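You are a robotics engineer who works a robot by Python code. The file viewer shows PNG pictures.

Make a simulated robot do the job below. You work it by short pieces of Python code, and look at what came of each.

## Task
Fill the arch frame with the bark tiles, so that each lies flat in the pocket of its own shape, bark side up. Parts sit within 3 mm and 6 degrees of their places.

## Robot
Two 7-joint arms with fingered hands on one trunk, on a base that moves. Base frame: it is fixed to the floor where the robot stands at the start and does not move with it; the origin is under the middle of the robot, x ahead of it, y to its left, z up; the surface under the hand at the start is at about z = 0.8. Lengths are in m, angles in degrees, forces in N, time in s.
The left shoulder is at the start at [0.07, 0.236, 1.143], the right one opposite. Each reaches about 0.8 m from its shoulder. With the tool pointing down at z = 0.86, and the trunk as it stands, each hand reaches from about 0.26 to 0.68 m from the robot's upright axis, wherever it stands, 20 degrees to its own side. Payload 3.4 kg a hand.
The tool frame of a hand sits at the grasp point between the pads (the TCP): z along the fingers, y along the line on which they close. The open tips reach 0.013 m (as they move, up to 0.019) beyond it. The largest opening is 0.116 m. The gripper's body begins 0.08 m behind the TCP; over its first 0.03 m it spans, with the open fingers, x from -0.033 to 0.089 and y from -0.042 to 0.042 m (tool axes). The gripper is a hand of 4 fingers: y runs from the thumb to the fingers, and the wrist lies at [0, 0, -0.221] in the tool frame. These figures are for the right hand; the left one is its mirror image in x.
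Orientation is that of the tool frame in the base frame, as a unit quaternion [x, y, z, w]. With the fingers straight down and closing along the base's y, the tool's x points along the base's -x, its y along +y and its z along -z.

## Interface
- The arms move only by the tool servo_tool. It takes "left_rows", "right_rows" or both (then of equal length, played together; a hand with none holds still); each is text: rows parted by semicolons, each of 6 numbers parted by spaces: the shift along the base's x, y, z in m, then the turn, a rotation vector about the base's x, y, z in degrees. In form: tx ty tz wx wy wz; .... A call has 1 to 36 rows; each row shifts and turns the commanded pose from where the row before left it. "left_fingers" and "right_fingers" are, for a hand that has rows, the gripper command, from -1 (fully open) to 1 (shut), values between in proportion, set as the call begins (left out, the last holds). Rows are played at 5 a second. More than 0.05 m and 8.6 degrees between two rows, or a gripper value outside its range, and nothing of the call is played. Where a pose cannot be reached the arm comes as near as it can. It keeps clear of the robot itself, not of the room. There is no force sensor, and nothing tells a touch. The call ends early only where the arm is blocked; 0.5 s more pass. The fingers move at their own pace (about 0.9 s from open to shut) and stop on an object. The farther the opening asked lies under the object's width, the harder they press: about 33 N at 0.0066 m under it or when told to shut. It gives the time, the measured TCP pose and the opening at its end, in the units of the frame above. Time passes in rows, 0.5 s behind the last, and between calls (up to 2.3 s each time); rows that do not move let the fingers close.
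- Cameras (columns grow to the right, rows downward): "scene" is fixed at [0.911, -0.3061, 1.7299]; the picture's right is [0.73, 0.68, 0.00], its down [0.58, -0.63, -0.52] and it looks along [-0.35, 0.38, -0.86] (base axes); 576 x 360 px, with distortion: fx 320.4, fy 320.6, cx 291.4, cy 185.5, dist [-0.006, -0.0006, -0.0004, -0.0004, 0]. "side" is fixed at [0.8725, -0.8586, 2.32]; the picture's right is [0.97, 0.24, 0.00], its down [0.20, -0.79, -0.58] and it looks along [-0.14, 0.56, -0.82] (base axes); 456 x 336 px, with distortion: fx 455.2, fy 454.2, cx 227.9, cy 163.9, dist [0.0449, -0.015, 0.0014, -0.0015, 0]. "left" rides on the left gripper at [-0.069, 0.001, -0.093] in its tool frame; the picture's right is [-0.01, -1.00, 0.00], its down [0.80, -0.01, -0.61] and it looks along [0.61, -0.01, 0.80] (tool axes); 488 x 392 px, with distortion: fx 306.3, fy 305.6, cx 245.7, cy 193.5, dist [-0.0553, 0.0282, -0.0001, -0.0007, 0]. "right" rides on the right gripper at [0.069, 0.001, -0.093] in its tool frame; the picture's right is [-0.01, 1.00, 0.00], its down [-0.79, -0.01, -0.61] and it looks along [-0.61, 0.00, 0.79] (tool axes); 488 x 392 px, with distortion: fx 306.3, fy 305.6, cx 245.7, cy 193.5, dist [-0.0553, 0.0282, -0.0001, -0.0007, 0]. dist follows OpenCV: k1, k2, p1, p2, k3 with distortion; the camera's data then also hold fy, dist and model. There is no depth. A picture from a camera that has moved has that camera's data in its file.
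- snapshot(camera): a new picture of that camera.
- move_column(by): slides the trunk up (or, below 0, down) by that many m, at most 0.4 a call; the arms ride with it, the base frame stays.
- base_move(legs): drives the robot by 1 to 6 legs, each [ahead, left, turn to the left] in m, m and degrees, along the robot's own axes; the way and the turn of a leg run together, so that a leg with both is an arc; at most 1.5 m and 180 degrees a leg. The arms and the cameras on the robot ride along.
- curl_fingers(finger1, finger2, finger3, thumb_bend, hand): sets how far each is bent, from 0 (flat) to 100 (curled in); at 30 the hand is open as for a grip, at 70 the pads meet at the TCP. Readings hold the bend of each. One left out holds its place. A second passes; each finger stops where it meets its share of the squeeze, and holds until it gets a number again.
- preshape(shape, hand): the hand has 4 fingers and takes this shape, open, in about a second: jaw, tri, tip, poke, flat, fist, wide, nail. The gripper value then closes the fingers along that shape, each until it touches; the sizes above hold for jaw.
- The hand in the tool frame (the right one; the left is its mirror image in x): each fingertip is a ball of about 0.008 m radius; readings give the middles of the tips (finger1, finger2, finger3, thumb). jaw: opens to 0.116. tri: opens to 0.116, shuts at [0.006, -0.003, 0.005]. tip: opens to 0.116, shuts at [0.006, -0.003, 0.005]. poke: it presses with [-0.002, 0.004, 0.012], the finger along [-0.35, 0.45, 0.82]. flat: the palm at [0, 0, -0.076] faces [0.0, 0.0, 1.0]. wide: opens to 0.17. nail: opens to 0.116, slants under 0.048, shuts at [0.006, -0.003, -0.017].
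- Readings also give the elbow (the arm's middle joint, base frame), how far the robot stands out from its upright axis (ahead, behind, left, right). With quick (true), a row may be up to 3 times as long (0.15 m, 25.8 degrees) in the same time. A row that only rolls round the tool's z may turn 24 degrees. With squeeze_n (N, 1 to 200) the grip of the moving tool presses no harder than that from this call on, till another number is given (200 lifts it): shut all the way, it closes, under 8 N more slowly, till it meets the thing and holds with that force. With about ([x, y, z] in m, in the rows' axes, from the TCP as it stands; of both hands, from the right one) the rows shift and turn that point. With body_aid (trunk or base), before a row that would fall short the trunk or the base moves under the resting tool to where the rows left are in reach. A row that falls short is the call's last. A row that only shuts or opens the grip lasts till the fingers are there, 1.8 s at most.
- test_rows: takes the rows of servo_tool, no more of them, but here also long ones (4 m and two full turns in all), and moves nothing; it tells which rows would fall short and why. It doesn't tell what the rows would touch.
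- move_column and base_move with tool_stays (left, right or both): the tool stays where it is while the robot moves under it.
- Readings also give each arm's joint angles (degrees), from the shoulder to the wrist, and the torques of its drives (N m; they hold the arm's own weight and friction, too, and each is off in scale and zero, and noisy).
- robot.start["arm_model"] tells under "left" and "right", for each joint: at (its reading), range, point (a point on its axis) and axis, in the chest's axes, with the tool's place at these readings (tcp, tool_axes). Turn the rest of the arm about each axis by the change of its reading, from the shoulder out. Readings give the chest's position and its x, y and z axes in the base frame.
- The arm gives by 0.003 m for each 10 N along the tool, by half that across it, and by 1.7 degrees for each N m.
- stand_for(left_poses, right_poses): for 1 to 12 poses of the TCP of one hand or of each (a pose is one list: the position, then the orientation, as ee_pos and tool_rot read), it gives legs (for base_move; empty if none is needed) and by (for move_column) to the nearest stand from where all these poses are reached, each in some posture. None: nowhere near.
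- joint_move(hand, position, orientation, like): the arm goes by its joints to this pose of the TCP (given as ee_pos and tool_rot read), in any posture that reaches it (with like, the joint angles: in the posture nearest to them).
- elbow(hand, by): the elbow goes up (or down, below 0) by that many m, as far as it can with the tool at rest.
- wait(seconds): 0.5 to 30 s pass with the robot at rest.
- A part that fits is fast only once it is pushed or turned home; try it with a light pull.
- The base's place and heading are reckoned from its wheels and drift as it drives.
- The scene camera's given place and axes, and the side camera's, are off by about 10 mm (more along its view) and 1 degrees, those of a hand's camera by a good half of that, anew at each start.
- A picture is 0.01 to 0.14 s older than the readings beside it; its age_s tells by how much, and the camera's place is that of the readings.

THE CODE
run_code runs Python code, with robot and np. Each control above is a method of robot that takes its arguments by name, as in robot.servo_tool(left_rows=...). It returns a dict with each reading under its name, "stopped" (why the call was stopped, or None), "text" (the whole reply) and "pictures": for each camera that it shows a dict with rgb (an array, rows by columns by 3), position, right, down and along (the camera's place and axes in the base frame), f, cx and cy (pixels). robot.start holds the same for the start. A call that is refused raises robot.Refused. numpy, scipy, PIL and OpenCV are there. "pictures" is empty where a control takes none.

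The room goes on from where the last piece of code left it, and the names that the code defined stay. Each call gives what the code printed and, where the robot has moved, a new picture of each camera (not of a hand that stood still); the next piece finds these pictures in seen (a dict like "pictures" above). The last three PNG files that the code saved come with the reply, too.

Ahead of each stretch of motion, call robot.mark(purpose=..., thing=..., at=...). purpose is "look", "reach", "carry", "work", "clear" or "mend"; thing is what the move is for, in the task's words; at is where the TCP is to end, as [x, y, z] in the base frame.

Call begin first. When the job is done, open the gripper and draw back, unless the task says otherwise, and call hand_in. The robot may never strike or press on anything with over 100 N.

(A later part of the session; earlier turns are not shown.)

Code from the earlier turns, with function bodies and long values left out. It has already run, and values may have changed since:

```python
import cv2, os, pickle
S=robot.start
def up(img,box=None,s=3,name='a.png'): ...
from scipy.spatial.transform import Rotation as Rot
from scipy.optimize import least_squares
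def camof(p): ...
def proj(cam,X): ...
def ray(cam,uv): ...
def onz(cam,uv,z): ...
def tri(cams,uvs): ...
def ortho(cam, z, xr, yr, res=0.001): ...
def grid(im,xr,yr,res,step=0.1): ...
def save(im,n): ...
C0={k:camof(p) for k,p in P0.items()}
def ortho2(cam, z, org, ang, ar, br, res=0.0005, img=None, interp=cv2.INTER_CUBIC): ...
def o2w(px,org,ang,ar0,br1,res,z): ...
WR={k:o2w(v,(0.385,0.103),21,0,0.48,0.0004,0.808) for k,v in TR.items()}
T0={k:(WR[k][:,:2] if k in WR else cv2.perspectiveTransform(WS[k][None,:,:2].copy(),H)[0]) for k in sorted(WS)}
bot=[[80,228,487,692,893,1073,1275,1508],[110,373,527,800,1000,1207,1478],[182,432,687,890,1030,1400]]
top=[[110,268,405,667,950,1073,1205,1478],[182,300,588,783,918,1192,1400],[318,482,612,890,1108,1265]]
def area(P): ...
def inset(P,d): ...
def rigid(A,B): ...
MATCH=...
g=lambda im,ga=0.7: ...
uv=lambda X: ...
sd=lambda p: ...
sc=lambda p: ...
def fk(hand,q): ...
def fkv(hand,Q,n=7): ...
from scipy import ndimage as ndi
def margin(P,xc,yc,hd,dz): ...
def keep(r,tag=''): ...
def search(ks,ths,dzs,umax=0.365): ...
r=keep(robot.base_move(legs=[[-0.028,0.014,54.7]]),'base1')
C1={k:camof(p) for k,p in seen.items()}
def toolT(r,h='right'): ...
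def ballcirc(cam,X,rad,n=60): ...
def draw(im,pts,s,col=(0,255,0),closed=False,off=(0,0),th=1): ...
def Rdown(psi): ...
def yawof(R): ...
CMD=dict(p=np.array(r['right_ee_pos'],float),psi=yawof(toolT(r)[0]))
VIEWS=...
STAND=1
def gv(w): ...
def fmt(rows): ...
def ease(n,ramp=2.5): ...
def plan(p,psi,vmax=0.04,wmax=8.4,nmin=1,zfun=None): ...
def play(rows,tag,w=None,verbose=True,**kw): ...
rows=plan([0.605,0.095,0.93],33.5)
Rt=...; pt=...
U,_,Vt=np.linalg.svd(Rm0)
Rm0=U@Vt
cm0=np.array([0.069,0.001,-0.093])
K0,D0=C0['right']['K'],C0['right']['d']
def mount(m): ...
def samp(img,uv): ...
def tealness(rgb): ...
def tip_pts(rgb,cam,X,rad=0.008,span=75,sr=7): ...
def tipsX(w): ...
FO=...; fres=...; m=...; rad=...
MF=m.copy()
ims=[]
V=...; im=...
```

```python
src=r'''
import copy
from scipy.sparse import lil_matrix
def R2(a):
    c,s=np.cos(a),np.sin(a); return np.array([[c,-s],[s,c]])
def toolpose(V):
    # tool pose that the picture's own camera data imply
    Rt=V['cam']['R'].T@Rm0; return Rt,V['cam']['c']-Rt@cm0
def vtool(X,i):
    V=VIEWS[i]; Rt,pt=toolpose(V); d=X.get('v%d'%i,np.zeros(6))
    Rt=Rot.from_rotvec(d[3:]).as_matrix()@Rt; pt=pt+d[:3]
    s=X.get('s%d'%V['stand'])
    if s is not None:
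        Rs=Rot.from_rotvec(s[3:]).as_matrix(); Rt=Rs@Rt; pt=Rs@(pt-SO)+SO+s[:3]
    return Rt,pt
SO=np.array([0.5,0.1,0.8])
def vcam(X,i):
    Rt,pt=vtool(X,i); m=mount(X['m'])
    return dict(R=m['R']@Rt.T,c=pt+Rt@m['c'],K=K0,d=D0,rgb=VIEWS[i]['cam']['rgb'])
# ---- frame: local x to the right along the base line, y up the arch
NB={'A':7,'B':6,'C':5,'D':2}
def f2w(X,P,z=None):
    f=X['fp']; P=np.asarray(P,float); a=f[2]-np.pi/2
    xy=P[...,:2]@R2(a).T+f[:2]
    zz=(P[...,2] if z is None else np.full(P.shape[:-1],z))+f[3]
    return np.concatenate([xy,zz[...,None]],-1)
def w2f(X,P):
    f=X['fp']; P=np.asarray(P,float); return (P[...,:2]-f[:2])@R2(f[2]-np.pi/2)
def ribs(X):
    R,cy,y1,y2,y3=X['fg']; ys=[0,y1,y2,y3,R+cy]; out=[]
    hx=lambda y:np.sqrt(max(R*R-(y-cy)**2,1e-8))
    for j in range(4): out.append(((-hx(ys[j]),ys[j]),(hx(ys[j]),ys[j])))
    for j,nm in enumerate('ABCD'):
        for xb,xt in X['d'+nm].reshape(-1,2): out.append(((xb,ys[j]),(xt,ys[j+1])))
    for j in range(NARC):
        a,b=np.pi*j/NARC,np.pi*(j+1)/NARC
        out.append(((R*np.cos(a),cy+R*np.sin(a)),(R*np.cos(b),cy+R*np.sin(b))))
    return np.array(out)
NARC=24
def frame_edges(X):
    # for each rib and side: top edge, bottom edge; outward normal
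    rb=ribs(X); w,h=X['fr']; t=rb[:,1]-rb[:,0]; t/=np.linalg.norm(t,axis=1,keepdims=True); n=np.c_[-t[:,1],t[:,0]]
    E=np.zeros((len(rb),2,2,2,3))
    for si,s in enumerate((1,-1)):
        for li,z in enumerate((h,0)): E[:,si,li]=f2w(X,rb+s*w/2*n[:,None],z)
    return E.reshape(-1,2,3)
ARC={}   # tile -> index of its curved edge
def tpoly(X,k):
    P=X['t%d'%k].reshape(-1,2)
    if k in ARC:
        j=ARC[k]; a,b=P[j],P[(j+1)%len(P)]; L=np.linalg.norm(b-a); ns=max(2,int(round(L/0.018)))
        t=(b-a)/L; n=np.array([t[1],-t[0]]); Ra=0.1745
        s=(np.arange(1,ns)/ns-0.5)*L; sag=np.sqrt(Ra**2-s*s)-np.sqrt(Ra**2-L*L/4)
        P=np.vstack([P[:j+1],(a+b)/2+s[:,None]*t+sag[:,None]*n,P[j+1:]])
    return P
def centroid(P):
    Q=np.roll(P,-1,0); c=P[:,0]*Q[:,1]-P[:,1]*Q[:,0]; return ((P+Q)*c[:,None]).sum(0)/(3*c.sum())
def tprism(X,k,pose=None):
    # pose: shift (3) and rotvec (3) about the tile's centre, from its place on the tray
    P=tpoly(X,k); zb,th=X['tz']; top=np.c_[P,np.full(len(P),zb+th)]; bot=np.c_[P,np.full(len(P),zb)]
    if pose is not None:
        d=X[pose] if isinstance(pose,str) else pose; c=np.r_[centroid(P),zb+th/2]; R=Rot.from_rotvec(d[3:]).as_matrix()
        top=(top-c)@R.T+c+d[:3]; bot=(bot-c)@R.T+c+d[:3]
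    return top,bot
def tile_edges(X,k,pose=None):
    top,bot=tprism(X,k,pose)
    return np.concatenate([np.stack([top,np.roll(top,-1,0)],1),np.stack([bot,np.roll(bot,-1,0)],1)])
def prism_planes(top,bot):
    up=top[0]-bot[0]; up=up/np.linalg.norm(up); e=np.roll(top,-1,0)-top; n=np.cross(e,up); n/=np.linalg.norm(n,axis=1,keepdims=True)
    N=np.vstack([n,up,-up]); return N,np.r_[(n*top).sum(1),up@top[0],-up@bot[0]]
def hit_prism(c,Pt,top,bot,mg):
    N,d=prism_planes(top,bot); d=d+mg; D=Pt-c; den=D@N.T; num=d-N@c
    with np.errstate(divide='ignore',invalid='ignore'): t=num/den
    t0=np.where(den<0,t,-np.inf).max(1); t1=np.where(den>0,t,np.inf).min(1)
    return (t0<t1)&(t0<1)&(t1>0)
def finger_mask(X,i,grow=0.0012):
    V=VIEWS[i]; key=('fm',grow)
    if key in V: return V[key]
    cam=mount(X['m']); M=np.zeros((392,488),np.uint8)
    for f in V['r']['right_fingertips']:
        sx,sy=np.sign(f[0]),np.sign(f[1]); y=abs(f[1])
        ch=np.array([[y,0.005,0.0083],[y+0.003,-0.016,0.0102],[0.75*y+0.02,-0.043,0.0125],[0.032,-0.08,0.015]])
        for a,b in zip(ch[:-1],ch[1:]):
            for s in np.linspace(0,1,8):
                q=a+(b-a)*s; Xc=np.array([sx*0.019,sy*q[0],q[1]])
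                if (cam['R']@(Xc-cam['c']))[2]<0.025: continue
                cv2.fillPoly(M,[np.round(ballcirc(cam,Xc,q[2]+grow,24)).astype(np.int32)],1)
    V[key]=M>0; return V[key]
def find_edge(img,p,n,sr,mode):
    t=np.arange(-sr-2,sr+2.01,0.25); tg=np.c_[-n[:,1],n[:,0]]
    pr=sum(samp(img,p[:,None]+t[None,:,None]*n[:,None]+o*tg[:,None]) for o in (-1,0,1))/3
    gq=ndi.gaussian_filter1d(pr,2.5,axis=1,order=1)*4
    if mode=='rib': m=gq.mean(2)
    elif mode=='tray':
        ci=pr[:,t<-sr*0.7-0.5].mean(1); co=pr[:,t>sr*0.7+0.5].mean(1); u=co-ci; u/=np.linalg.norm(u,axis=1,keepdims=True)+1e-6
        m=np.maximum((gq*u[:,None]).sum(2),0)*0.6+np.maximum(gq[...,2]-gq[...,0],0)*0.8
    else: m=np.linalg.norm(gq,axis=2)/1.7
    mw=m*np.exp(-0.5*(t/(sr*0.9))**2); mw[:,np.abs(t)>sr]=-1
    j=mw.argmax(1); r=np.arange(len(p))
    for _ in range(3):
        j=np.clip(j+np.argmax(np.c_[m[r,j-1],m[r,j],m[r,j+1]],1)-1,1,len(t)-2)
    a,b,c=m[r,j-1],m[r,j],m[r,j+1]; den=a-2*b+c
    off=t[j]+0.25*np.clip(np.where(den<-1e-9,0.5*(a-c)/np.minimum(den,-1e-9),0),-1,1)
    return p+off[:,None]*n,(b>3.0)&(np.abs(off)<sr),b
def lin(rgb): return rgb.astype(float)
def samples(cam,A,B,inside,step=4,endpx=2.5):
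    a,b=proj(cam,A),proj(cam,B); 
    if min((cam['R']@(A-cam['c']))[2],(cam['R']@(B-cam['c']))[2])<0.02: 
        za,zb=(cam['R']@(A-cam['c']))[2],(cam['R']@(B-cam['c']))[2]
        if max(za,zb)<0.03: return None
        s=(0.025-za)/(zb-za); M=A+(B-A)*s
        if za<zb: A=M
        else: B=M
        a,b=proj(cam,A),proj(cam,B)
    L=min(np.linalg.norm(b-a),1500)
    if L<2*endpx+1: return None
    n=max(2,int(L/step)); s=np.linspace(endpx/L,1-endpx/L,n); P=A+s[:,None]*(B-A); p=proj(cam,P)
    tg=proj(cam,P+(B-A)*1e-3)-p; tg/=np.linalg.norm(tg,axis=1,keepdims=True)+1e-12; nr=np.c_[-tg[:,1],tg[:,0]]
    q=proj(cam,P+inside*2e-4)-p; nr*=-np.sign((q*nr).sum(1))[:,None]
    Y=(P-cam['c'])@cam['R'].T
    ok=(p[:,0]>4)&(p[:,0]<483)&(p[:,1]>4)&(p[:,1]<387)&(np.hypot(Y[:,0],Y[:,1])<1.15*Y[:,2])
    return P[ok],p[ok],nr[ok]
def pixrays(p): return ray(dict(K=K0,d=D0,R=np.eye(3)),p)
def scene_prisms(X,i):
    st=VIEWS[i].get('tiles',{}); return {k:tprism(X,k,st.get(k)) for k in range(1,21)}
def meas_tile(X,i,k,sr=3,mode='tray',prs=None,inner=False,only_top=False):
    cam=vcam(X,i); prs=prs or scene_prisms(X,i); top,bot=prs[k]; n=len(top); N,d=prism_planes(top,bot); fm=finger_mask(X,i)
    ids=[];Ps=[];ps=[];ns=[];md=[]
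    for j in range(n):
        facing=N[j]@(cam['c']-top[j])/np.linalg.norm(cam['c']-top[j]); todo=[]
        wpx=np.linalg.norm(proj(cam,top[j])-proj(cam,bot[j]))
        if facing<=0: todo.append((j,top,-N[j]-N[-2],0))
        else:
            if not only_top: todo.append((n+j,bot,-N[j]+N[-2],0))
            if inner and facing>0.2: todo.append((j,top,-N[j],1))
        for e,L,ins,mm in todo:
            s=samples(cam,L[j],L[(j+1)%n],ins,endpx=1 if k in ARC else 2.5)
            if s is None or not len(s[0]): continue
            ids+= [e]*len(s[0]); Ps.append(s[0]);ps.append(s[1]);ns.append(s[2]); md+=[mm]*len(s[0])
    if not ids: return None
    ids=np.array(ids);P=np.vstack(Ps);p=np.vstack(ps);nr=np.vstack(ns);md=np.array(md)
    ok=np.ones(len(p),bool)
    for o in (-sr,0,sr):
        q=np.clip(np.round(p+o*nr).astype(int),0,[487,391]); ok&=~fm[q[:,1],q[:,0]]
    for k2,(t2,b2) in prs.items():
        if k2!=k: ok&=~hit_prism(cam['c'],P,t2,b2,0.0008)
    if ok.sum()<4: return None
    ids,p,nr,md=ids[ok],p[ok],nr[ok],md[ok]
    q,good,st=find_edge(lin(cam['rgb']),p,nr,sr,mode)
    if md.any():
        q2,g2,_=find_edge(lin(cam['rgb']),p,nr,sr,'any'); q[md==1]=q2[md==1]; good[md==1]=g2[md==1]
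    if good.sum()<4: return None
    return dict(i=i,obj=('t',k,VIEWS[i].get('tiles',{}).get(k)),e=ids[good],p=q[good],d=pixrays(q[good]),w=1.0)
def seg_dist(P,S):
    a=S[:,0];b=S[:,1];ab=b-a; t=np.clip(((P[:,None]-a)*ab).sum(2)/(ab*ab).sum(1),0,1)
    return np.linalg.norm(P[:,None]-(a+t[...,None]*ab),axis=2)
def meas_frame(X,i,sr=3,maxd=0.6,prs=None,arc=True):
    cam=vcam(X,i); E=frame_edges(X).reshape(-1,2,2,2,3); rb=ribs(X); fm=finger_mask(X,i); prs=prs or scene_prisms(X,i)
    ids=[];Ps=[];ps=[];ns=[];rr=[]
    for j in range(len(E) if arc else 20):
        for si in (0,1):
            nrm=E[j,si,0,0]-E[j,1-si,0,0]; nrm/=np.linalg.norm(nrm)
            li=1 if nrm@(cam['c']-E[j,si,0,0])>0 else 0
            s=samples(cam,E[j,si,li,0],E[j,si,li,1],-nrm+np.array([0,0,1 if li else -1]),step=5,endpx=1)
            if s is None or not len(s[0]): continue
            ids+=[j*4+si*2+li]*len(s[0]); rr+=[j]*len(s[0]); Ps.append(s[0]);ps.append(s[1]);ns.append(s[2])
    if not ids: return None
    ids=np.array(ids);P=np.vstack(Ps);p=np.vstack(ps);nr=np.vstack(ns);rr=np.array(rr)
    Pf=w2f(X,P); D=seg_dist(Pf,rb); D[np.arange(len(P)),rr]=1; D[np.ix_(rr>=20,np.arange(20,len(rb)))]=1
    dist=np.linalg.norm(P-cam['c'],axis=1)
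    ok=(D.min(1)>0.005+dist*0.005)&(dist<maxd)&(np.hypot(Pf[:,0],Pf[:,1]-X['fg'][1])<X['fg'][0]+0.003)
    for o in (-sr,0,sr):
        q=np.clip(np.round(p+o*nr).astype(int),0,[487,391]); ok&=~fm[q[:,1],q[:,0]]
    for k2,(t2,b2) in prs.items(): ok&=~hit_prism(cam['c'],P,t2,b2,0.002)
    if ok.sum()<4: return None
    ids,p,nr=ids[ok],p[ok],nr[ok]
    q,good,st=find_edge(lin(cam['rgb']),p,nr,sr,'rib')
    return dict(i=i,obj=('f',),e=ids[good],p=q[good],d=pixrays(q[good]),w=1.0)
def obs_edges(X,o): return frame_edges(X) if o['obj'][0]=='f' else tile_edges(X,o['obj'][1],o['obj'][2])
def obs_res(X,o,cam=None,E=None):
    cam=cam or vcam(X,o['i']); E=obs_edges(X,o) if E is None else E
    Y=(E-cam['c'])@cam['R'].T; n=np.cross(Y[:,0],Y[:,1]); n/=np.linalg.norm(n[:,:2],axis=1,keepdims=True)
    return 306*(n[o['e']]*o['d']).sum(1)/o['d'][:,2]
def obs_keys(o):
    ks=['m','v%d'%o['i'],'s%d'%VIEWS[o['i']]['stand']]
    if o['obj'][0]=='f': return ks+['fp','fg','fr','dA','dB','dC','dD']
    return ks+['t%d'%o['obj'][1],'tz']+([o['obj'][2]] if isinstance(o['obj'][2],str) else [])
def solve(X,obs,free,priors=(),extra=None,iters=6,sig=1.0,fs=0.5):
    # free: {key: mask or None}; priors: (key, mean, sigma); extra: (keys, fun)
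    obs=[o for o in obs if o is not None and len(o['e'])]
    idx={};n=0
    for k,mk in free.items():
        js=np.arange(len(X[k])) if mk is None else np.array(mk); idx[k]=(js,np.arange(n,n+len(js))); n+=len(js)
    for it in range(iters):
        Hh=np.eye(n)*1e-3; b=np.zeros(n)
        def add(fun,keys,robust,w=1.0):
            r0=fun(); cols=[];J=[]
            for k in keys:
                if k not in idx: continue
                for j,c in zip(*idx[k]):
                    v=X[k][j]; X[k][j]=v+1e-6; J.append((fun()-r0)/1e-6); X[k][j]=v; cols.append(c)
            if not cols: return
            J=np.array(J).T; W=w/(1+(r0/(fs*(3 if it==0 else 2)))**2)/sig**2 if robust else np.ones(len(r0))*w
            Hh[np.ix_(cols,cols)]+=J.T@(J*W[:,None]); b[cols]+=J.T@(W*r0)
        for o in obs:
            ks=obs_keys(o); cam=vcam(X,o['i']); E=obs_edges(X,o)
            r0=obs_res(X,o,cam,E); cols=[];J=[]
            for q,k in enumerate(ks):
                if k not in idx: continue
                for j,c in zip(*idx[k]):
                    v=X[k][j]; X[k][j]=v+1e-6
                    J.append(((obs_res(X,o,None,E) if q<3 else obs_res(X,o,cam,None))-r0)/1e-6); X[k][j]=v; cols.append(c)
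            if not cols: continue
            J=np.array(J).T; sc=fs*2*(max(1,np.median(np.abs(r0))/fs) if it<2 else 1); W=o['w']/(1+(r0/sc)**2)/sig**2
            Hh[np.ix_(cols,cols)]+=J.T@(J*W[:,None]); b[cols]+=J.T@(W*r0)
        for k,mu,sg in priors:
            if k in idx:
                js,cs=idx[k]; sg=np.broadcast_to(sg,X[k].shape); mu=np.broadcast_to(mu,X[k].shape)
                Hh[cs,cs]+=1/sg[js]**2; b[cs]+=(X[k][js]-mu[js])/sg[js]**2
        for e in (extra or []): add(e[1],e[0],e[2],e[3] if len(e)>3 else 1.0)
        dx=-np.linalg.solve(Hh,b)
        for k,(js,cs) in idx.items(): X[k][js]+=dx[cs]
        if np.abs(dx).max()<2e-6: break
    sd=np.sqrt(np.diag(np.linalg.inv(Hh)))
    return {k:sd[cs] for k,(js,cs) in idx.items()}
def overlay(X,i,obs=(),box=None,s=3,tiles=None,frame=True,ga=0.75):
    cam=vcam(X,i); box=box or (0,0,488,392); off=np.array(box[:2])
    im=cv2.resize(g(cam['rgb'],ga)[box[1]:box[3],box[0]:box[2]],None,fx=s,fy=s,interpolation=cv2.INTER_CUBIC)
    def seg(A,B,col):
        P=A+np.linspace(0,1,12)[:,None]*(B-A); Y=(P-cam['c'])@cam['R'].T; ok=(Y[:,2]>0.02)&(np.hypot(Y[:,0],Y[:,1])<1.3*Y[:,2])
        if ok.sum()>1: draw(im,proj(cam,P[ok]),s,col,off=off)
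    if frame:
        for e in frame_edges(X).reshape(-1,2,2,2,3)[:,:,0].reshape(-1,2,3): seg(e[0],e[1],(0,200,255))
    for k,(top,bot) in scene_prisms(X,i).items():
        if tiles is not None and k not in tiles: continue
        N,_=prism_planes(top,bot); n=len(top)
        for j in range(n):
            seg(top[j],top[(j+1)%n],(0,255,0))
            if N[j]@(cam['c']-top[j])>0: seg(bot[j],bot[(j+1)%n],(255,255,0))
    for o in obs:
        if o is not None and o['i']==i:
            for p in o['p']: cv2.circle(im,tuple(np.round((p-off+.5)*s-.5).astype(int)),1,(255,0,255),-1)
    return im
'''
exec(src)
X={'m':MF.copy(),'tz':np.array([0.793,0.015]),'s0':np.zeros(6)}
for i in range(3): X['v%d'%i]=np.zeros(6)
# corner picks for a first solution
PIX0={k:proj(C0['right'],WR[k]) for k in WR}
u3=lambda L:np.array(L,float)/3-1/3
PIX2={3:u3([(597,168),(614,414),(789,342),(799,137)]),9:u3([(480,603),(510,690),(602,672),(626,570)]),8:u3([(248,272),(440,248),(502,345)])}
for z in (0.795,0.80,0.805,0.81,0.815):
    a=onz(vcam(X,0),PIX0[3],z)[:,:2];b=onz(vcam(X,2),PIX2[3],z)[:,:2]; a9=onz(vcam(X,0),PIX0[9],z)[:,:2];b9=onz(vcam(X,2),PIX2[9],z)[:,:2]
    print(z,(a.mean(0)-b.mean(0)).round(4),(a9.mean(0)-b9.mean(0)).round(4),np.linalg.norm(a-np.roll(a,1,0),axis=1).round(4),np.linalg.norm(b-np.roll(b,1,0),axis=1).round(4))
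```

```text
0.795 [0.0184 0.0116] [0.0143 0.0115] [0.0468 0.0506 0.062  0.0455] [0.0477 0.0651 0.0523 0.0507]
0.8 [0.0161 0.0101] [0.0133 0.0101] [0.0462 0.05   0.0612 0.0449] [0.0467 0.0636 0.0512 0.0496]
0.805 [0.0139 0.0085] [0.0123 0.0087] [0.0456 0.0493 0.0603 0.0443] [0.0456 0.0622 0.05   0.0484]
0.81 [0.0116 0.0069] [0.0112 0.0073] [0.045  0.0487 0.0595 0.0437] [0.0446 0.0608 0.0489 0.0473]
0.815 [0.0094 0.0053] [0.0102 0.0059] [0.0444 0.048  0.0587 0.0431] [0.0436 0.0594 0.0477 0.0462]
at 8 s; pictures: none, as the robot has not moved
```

```python
POCK={k:MATCH[k][0] for k in MATCH}
X['s0']=np.array([-0.012,-0.0075,0,0,0,0.])
for k in range(1,21):
    if k in PIX0: P=onz(vcam(X,0),PIX0[k],0.808)[:,:2]
    else: P=T0[k].copy()
    P=np.roll(P,MATCH[k][2],0); P=np.vstack([P[:1],P[:0:-1]]); assert area(P)>0
    X['t%d'%k]=P.ravel().copy()
    if POCK[k] in('A1','B1','C1'): ARC[k]=3
    if POCK[k] in('A7','B6','C5','D2'): ARC[k]=1
    if POCK[k]=='D1': ARC[k]=2
for k,pp in ((4,[(774,543),(915,537),(899,661),(773,709)]),(5,[(568,788),(742,768),(765,840),(632,853)])):
    Q=onz(vcam(X,2),u3(pp),0.808)[:,:2]; P=X['t%d'%k].reshape(-1,2); P=P-P.mean(0)+Q.mean(0)
    X['t%d'%k]=Q[np.linalg.norm(P[:,None]-Q,axis=2).argmin(1)].ravel().copy()
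# frame from the first ortho picture
cx=794.;mm=0.00025
X['fg']=np.array([0.1785,0.0,(820-625)*mm,(820-452)*mm,(820-291)*mm])
for j,nm in enumerate('ABC'): X['d'+nm]=((np.c_[bot[j][1:-1],top[j][1:-1]]-cx)*mm).ravel()
X['dD']=np.array([793-cx,876-cx])*mm
X['fr']=np.array([0.003,0.004]); X['fp']=np.array([0.32,0.285,np.radians(24.5),0.80])
# rough frame pose from three junctions in the second right picture
pj=np.array([(1320,570),(400,268),(537,720),(1030,575),(190,325)])/4.2-0.38+[20,0]
fj=np.array([(-0.1785,0),((1206-cx)*mm,0.0488),((874-cx)*mm,0.177),((390-cx)*mm,0.0488),((1400-cx)*mm,0.092)])
def rs(x):
    X['fp'][:]=x; return (proj(vcam(X,1),f2w(X,fj,0.004))-pj).ravel()
s=least_squares(rs,X['fp'].copy()); print(s.x,rs(s.x).round(1))
save(overlay(X,0),'a.png');save(overlay(X,1,box=(20,0,380,220),s=4),'b.png');save(overlay(X,2),'c.png')
```

```text
[0.3200331  0.2938238  0.4307439  0.80789979] [-0.6 -0.8 -0.6 -0.2  1.1  0.3  0.3  1.5  0.1 -0.6]
at 8 s; pictures: a.png, b.png, c.png
```

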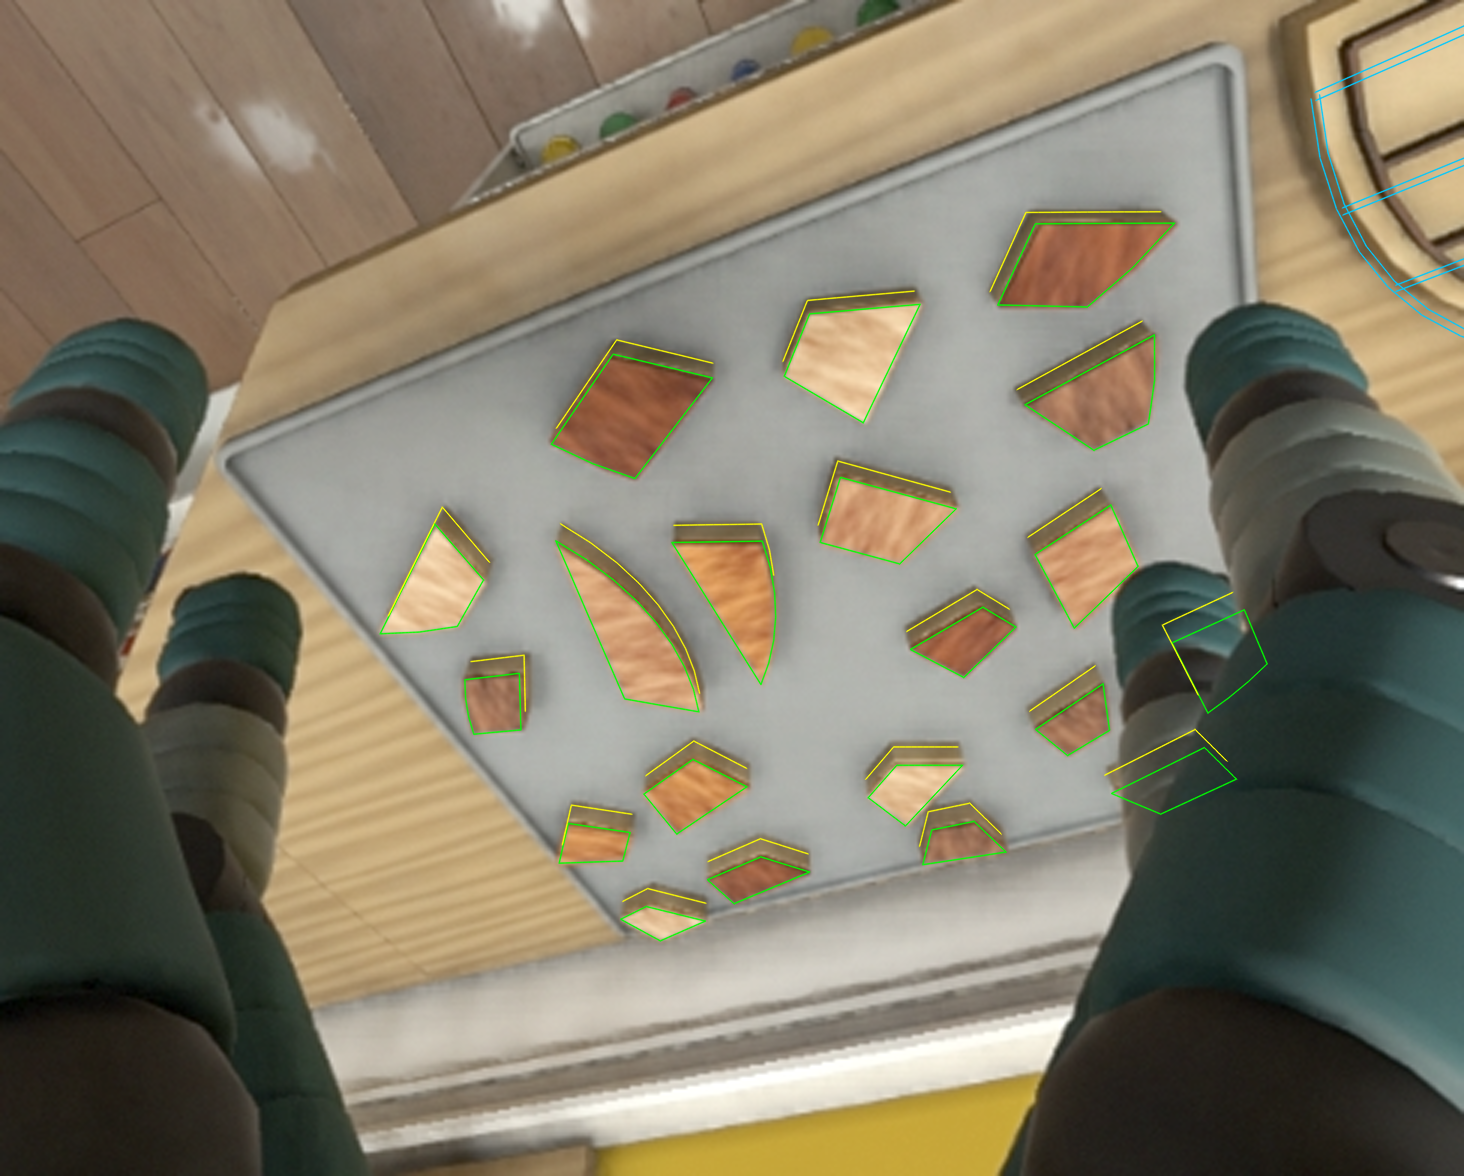

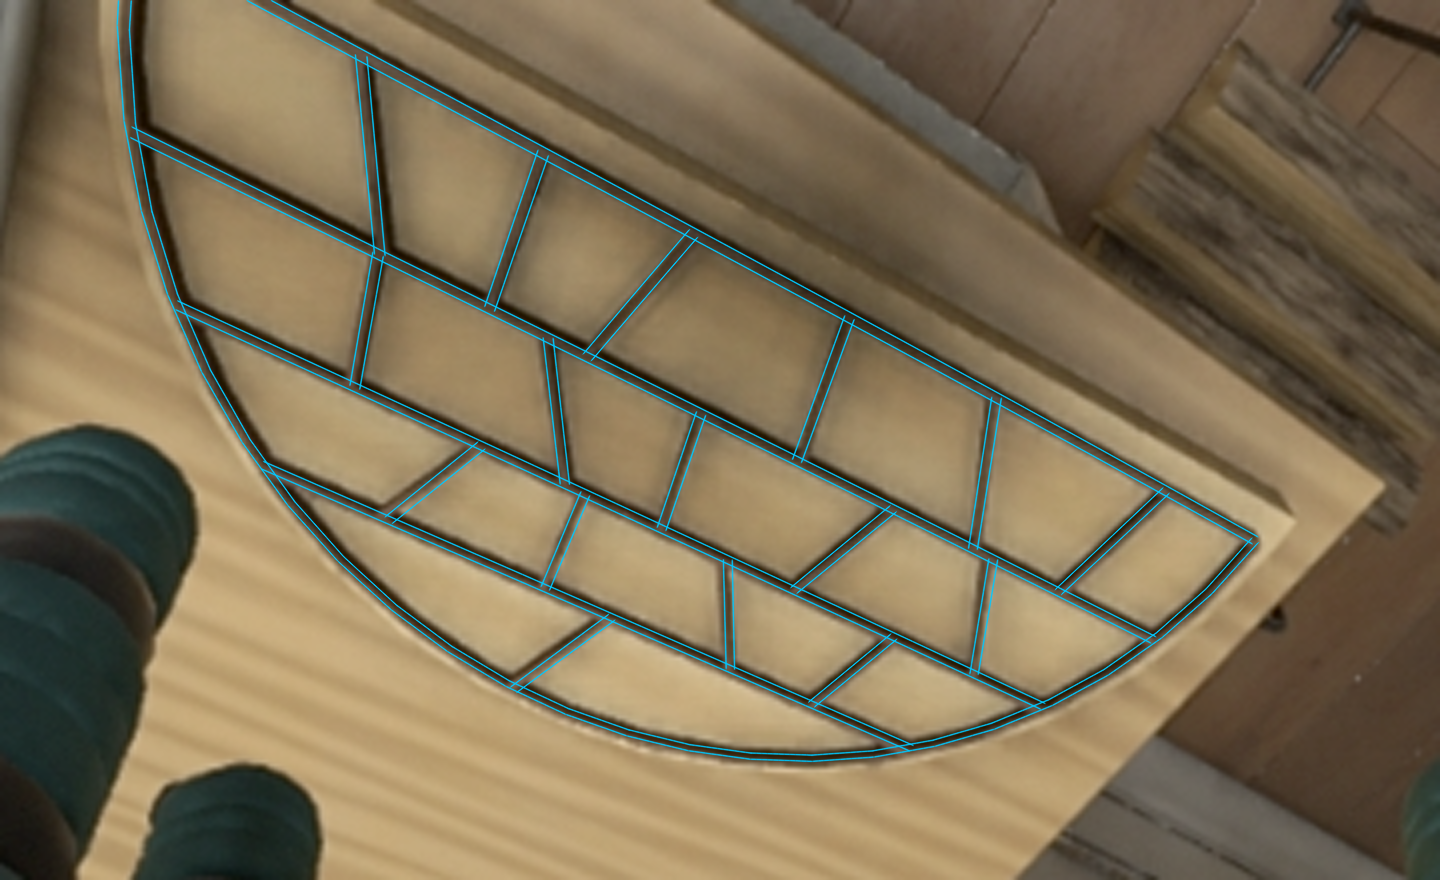

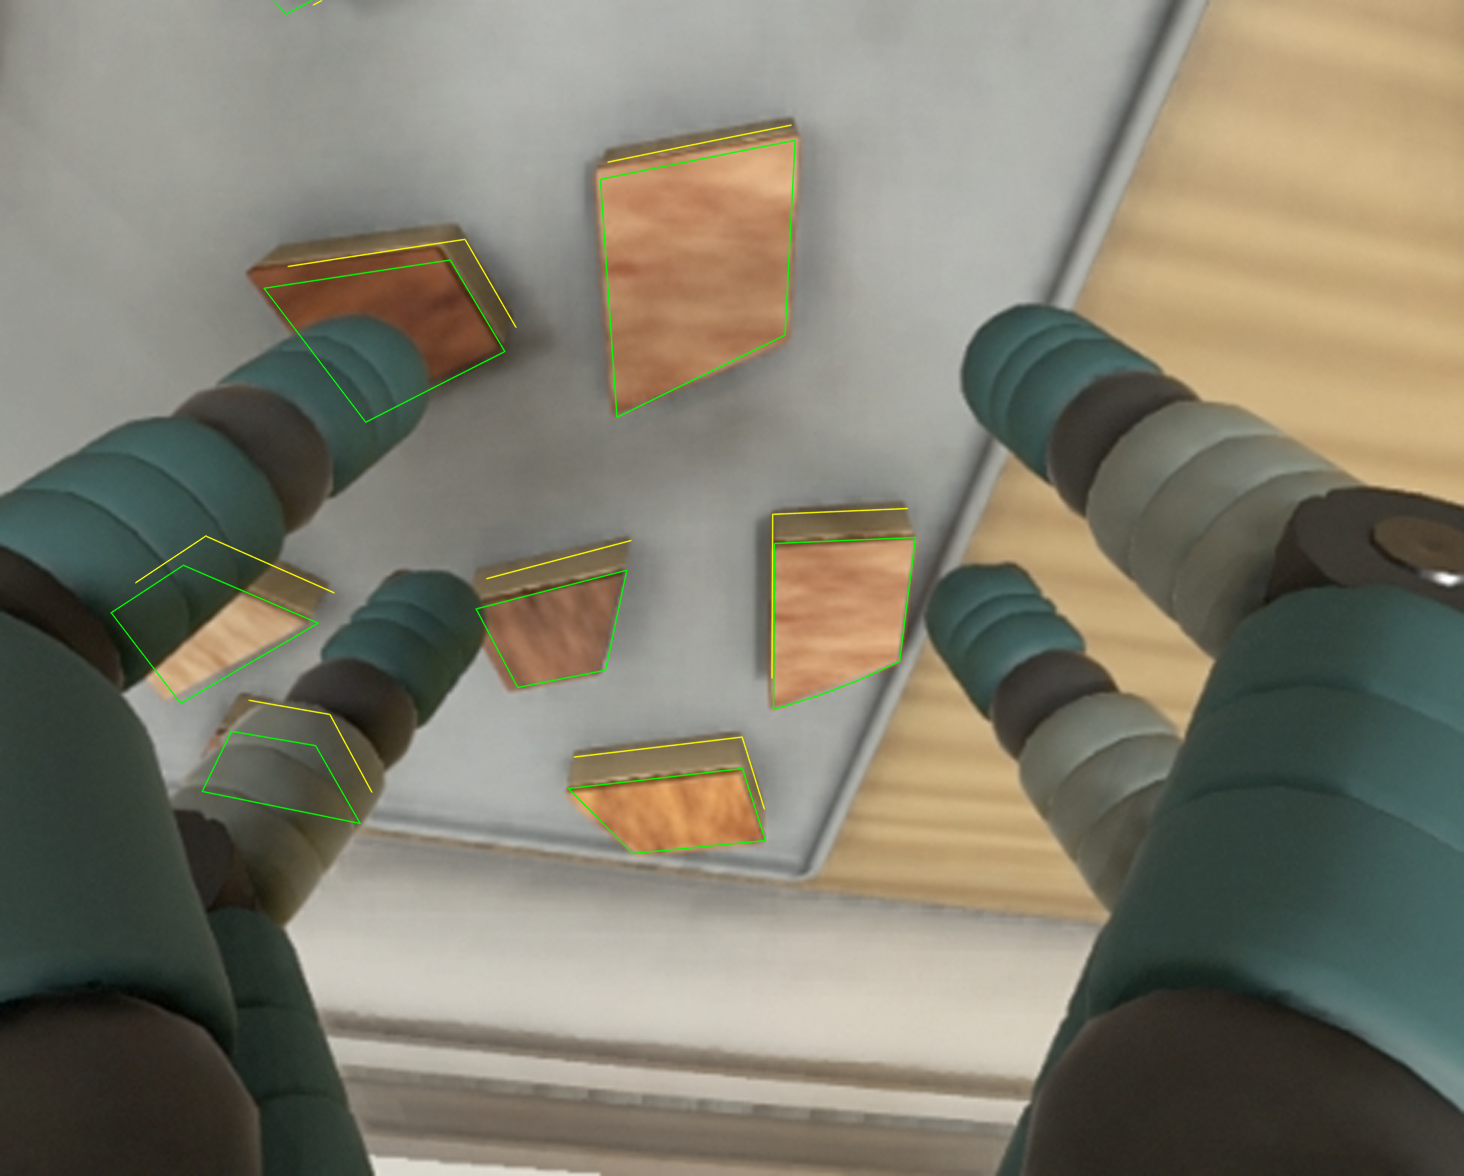

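```python
def ratio_scale(X,i,znew):
    cam=vcam(X,i); zo=X['tz'].sum()
    for k in range(1,21):
        P=X['t%d'%k].reshape(-1,2); c=(vcam(X,2) if k in(4,5) else cam)['c']
        X['t%d'%k]=(c[:2]+(P-c[:2])*(c[2]-znew)/(c[2]-zo)).ravel()
    X['tz'][0]+=znew-zo
# re-pick far finger points without the nails
cam=mount(MF); FO=[]
for V,w in ((VIEWS[0],0.116),(VIEWS[1],0.116),(VIEWS[2],0.062)):
    for Xf in tipsX(w):
        P=tip_pts(V['cam']['rgb'],cam,Xf,0.0079,sr=3); c=proj(cam,Xf)
        P=P[(P[:,0]-c[0])*(-np.sign(Xf[1]))>-3]
        if len(P): FO.append((Xf,pixrays(P),P,V))
X['rad']=np.array([0.0079])
EXF=(['m','rad'],lambda:fres(X['m'],X['rad'][0]),True,0.25)
def vprior(i): return ('v%d'%i,0,np.array([0.001,0.001,0.0008,0.002,0.002,0.002]))
PRI=[('m',0,np.array([.005,.005,.005,.01,.01,.01])),('s0',0,np.array([.02,.02,.001,.002,.002,.02])),('rad',0.008,0.0002)]
T_init={k:X['t%d'%k].copy() for k in range(1,21)}
for it,sr in enumerate((7,5,3,2.5,2.5)):
    obs=[meas_tile(X,0,k,sr=min(sr,3)) for k in range(1,21) if k not in (4,5)]+[meas_tile(X,2,k,sr=sr) for k in (3,4,5,8,9,13)]
    obs+=[meas_frame(X,1,sr=2.5)]
    free={'t%d'%k:None for k in range(1,21)}; free.update({'m':None,'rad':None,'s0':None,'tz':None,'v0':None,'v2':None,'fp':[0,1,2],'fg':[1,2,3,4],'fr':None,'dA':None,'dB':None,'dC':None,'dD':None})
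    sd=solve(X,obs,free,PRI+[vprior(0),vprior(2)]+[('t%d'%k,X['t%d'%k].copy(),0.01) for k in range(1,21)],[EXF])
    print(it,'m',(X['m'][:3]*1e3).round(2),np.degrees(X['m'][3:]).round(2),'s0',X['s0'].round(4),'tz',X['tz'].round(4),sd['tz'].round(4),'fr',X['fr'].round(4),'rms',np.concatenate([obs_res(X,o) for o in obs if o]).std())
save(overlay(X,0,obs,box=(100,40,420,330),s=4),'a.png');save(overlay(X,1,obs,box=(20,0,380,220),s=4),'b.png');save(overlay(X,2,obs,box=(40,20,340,300),s=4),'c.png')
```

```text
Traceback (most recent call last):
  File "code19", line 24, in <module>
    sd=solve(X,obs,free,PRI+[vprior(0),vprior(2)]+[('t%d'%k,X['t%d'%k].copy(),0.01) for k in range(1,21)],[EXF])
IndexError: index 14 is out of bounds for axis 0 with size 14
at 8 s; pictures: none, as the robot has not moved
```

```python
NS={k:(2 if POCK[k][0]!='D' else (7 if POCK[k]=='D1' else 5)) for k in ARC}
src=src.replace("ns=max(2,int(round(L/0.018)))","ns=NS[k]").replace("ARC={}   #","#")
exec(src)
for it,sr in enumerate((7,5,3,2.5,2.5)):
    obs=[meas_tile(X,0,k,sr=min(sr,3)) for k in range(1,21) if k not in (4,5)]+[meas_tile(X,2,k,sr=sr) for k in (3,4,5,8,9,13)]
    obs+=[meas_frame(X,1,sr=2.5)]
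    free={'t%d'%k:None for k in range(1,21)}; free.update({'m':None,'rad':None,'s0':None,'tz':None,'v0':None,'v2':None,'fp':[0,1,2],'fg':[1,2,3,4],'fr':None,'dA':None,'dB':None,'dC':None,'dD':None})
    sd=solve(X,obs,free,PRI+[vprior(0),vprior(2)]+[('t%d'%k,X['t%d'%k].copy(),0.01) for k in range(1,21)],[EXF])
    print(it,'m',(X['m'][:3]*1e3).round(2),np.degrees(X['m'][3:]).round(2),'s0',X['s0'].round(4),'tz',X['tz'].round(4),sd['tz'].round(4),'fr',X['fr'].round(4),'rms',np.concatenate([obs_res(X,o) for o in obs if o]).std())
save(overlay(X,0,obs,box=(100,40,420,330),s=4),'a.png');save(overlay(X,1,obs,box=(20,0,380,220),s=4),'b.png');save(overlay(X,2,obs,box=(40,20,340,300),s=4),'c.png')
```

```text
0 m [-2.66  4.27  0.2 ] [ 1.16 -0.22 -0.34] s0 [-0.0107 -0.0075  0.0002 -0.0002 -0.0003 -0.0066] tz [0.7855 0.0235] [0.0023 0.0015] fr [0.0036 0.0053] rms 0.37069826544603146
1 m [-2.67  4.3   0.2 ] [ 1.15 -0.2  -0.34] s0 [-0.0107 -0.0074  0.0002 -0.0002 -0.0003 -0.0071] tz [0.7853 0.0242] [0.0023 0.0015] fr [0.0036 0.0053] rms 0.2431047518833065
2 m [-2.66  4.28  0.2 ] [ 1.16 -0.21 -0.34] s0 [-0.0108 -0.0074  0.0002 -0.0002 -0.0003 -0.0072] tz [0.7852 0.0248] [0.0023 0.0015] fr [0.0036 0.0053] rms 0.24470802532240837
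3 m [-2.64  4.28  0.22] [ 1.17 -0.21 -0.34] s0 [-0.0108 -0.0073  0.0003 -0.0002 -0.0003 -0.008 ] tz [0.7854 0.0251] [0.0023 0.0015] fr [0.0036 0.0053] rms 0.24395960656682683
4 m [-2.63  4.29  0.23] [ 1.18 -0.2  -0.34] s0 [-0.0107 -0.0071  0.0003 -0.0002 -0.0003 -0.0081] tz [0.7856 0.0254] [0.0023 0.0015] fr [0.0036 0.0053] rms 0.22104138437346577
at 8 s; pictures: a.png, b.png, c.png
```

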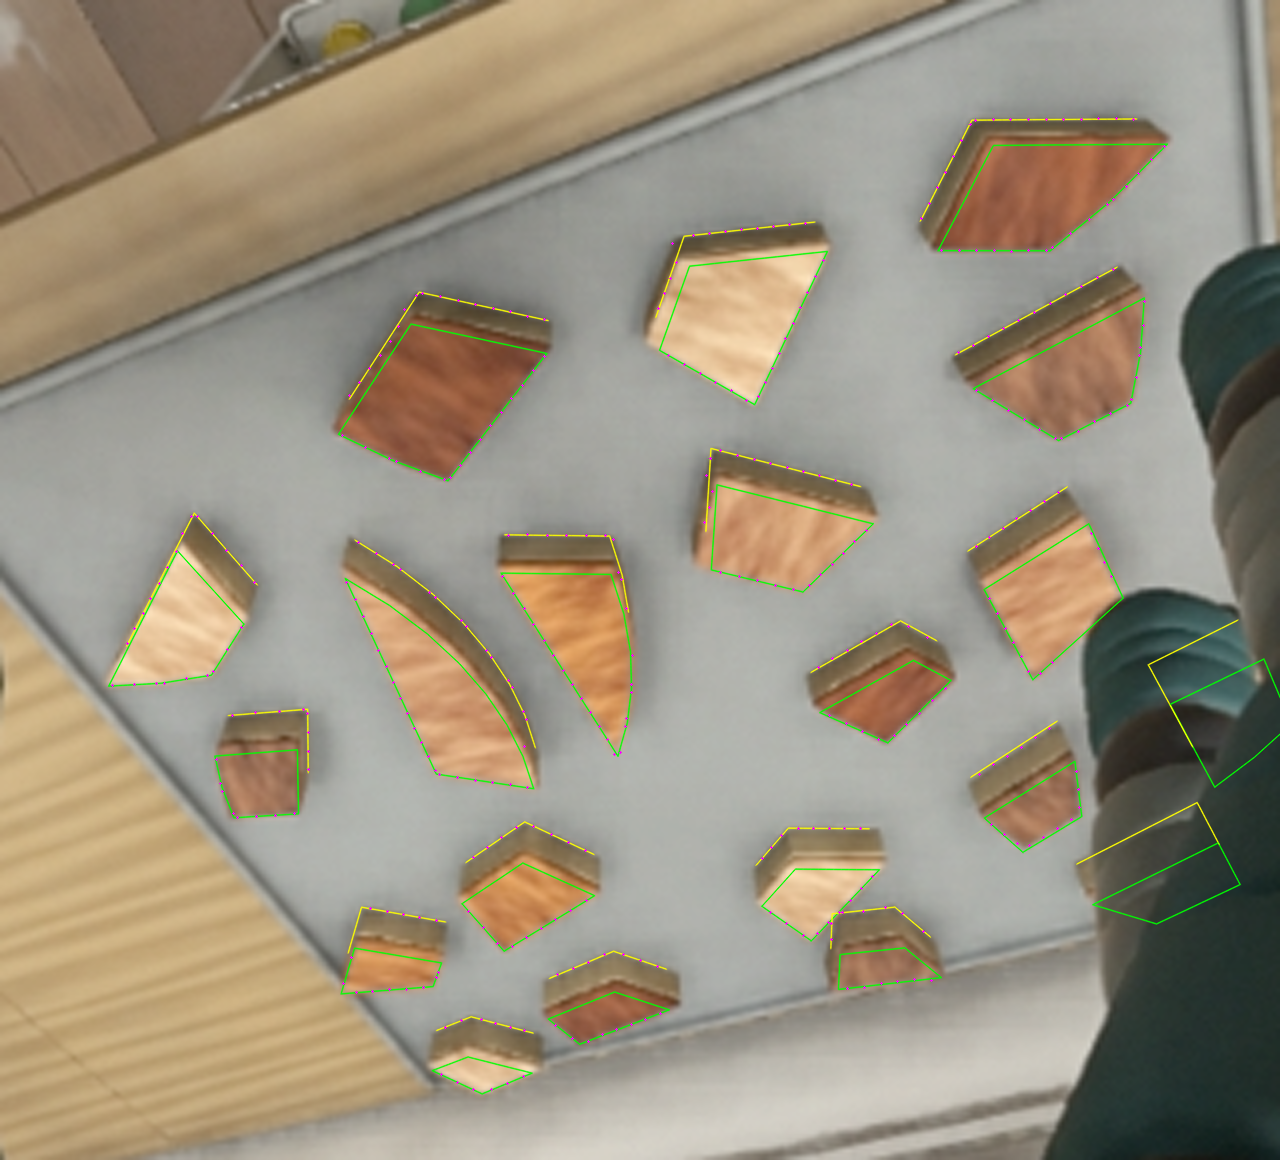

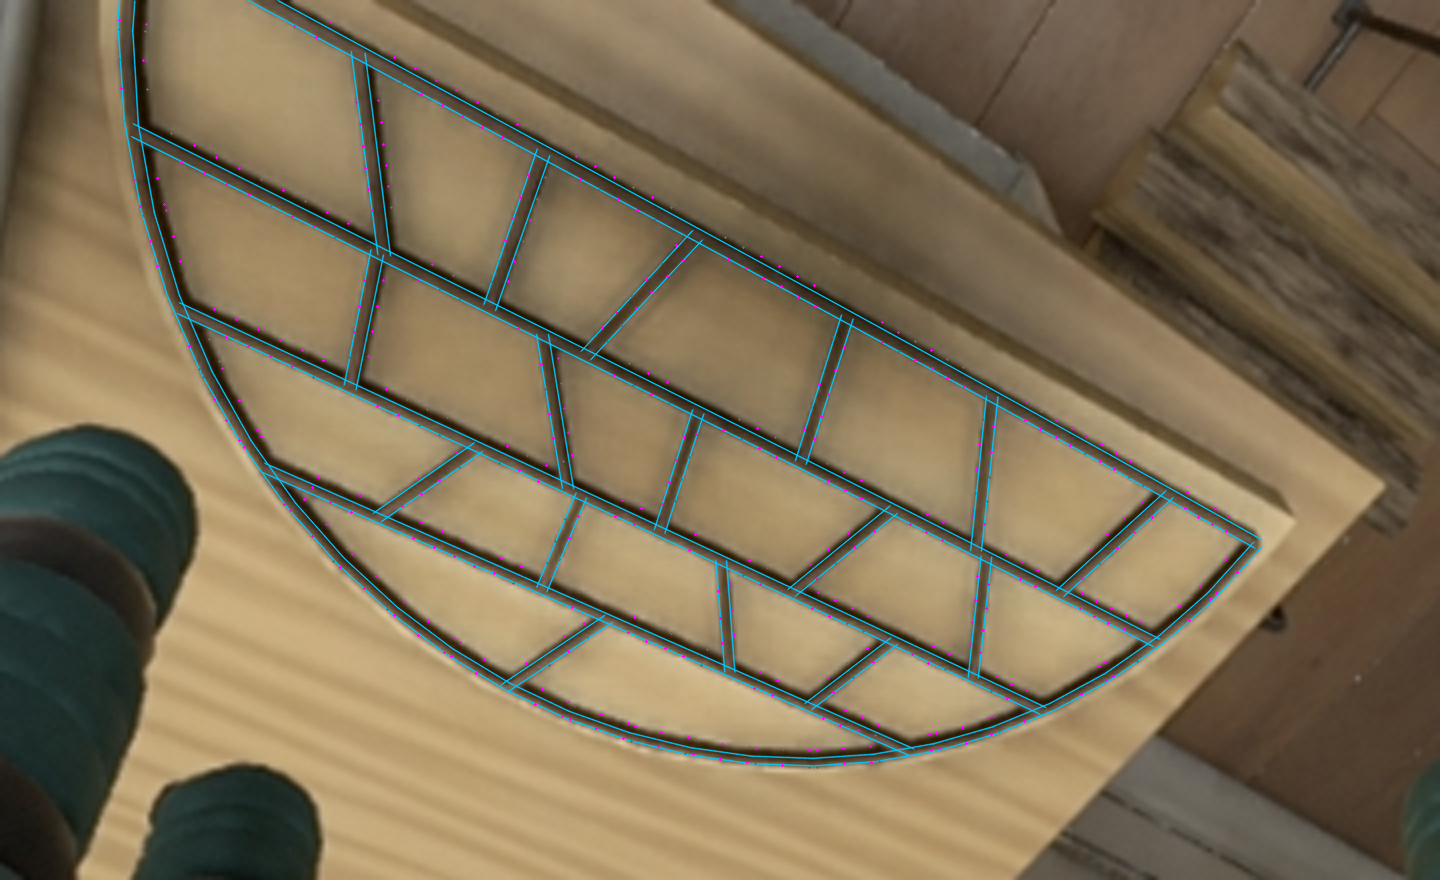

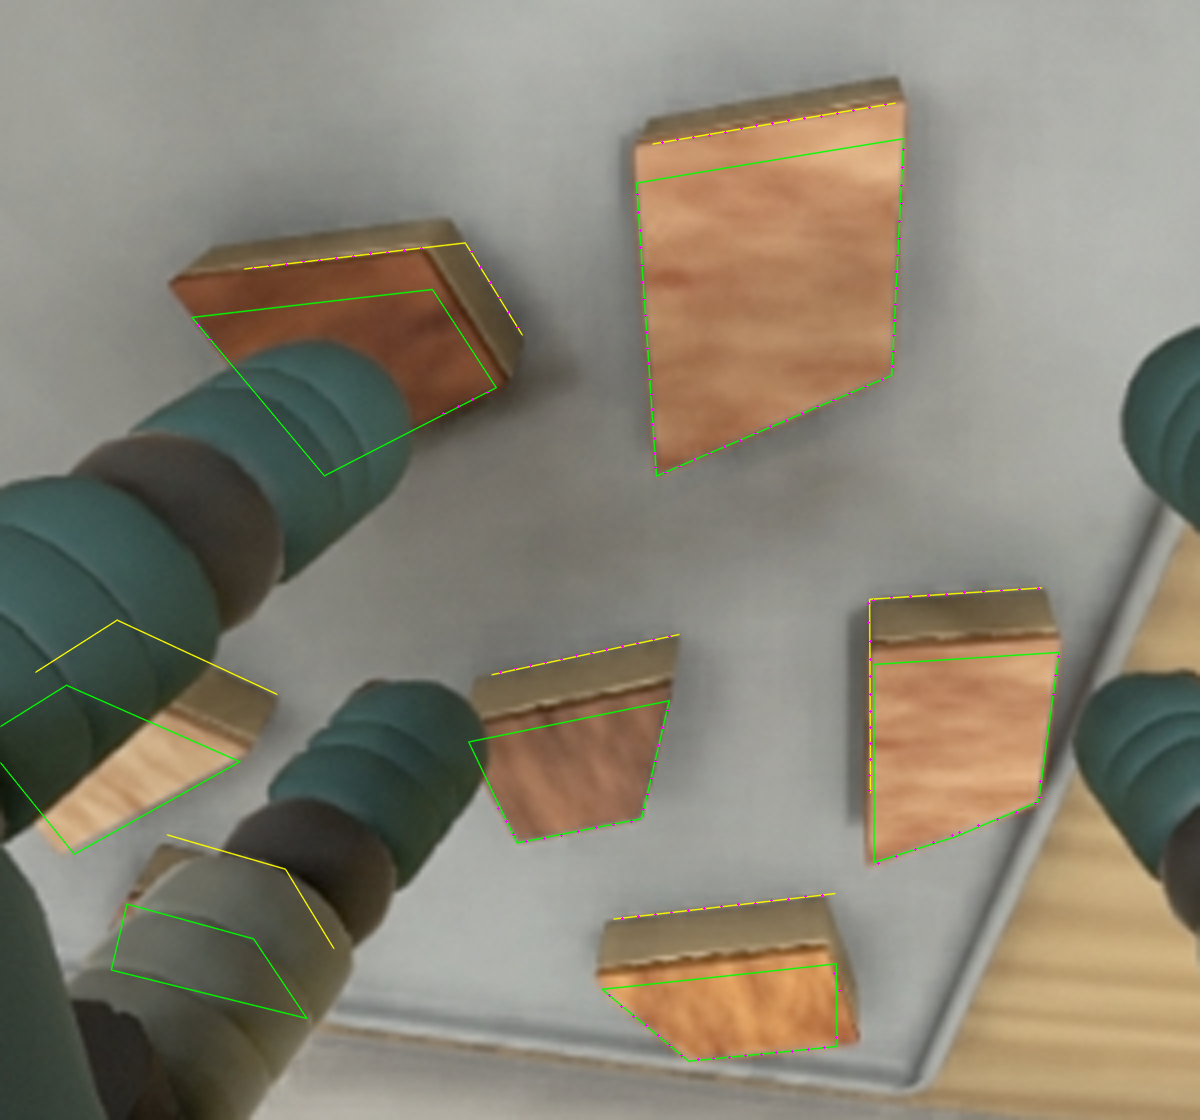

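```python
src=src.replace("""    else: m=np.linalg.norm(gq,axis=2)/1.7""","""    elif mode=='top': m=gq[...,2]-gq[...,0]
    elif mode=='bot': m=0.9*gq[...,2]-0.5*gq[...,1]
    elif mode=='inner': m=-gq[...,0]*0.7
    else: m=np.linalg.norm(gq,axis=2)/1.7""")
src=src.replace("todo.append((n+j,bot,-N[j]+N[-2],0))","todo.append((n+j,bot,-N[j]+N[-2],2 if facing>0.12 else 3))").replace("if inner and facing>0.2","if inner and facing>0.12")
src=src.replace("""    q,good,st=find_edge(lin(cam['rgb']),p,nr,sr,mode)
    if md.any():
        q2,g2,_=find_edge(lin(cam['rgb']),p,nr,sr,'any'); q[md==1]=q2[md==1]; good[md==1]=g2[md==1]
""","""    q=p.copy(); good=np.zeros(len(p),bool); img=lin(cam['rgb'])
    for code,mo in ((0,'top' if mode=='tray' else mode),(1,'inner'),(2,'bot' if mode=='tray' else 'rib'),(3,'top' if mode=='tray' else mode)):
        s=md==code
        if s.any(): q[s],good[s],_=find_edge(img,p[s],nr[s],sr,mo)
""").replace("inner=False,only_top","inner=True,only_top")
exec(src)
for k in range(1,21): X['t%d'%k]=T_init[k].copy()
X['tz']=np.array([0.792,0.016]); X['m']=MF.copy(); X['s0']=np.array([-0.012,-0.0075,0,0,0,0.]); X['v0'][:]=0;X['v2'][:]=0
for it,sr in enumerate((6,4,3,2.5,2.5)):
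    obs=[meas_tile(X,0,k,sr=min(sr,2.5)) for k in range(1,21) if k not in (4,5)]+[meas_tile(X,2,k,sr=sr) for k in (3,4,5,8,9,13)]
    obs+=[meas_frame(X,1,sr=2.5)]
    sd=solve(X,obs,free,PRI+[vprior(0),vprior(2)]+[('t%d'%k,X['t%d'%k].copy(),0.01) for k in range(1,21)],[EXF])
    print(it,'m',(X['m'][:3]*1e3).round(2),np.degrees(X['m'][3:]).round(2),'s0',X['s0'].round(4),'tz',X['tz'].round(4),sd['tz'].round(4),'fr',X['fr'].round(4),'rms',np.concatenate([obs_res(X,o) for o in obs if o]).std())
save(overlay(X,0,obs,box=(100,40,420,330),s=4),'a.png');save(overlay(X,2,obs,box=(40,20,340,300),s=4),'c.png')
```

```text
0 m [-2.49  4.41  0.4 ] [ 1.28 -0.16 -0.33] s0 [-0.0125 -0.0089  0.0004 -0.0004 -0.001   0.0021] tz [0.7894 0.0204] [0.002  0.0003] fr [0.0036 0.0053] rms 0.5606100686285042
1 m [-2.49  4.31  0.37] [ 1.27 -0.2  -0.34] s0 [-0.0126 -0.0095  0.0004 -0.0002 -0.0009  0.0024] tz [0.7898 0.0204] [0.002  0.0003] fr [0.0036 0.0053] rms 0.33303494759075786
2 m [-2.5   4.28  0.35] [ 1.26 -0.21 -0.34] s0 [-0.0125 -0.0095  0.0004 -0.0002 -0.0009  0.002 ] tz [0.7902 0.0204] [0.002  0.0003] fr [0.0036 0.0053] rms 0.26927128800270717
3 m [-2.51  4.28  0.34] [ 1.25 -0.21 -0.34] s0 [-0.0123 -0.0093  0.0004 -0.0001 -0.0009  0.0015] tz [0.7907 0.0204] [0.002  0.0003] fr [0.0036 0.0053] rms 0.2565531286207972
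4 m [-2.53  4.28  0.32] [ 1.24 -0.21 -0.34] s0 [-0.0121 -0.0091  0.0004 -0.0001 -0.0009  0.001 ] tz [0.7911 0.0204] [0.002  0.0003] fr [0.0036 0.0053] rms 0.25630559079417303
at 8 s; pictures: a.png, c.png
```

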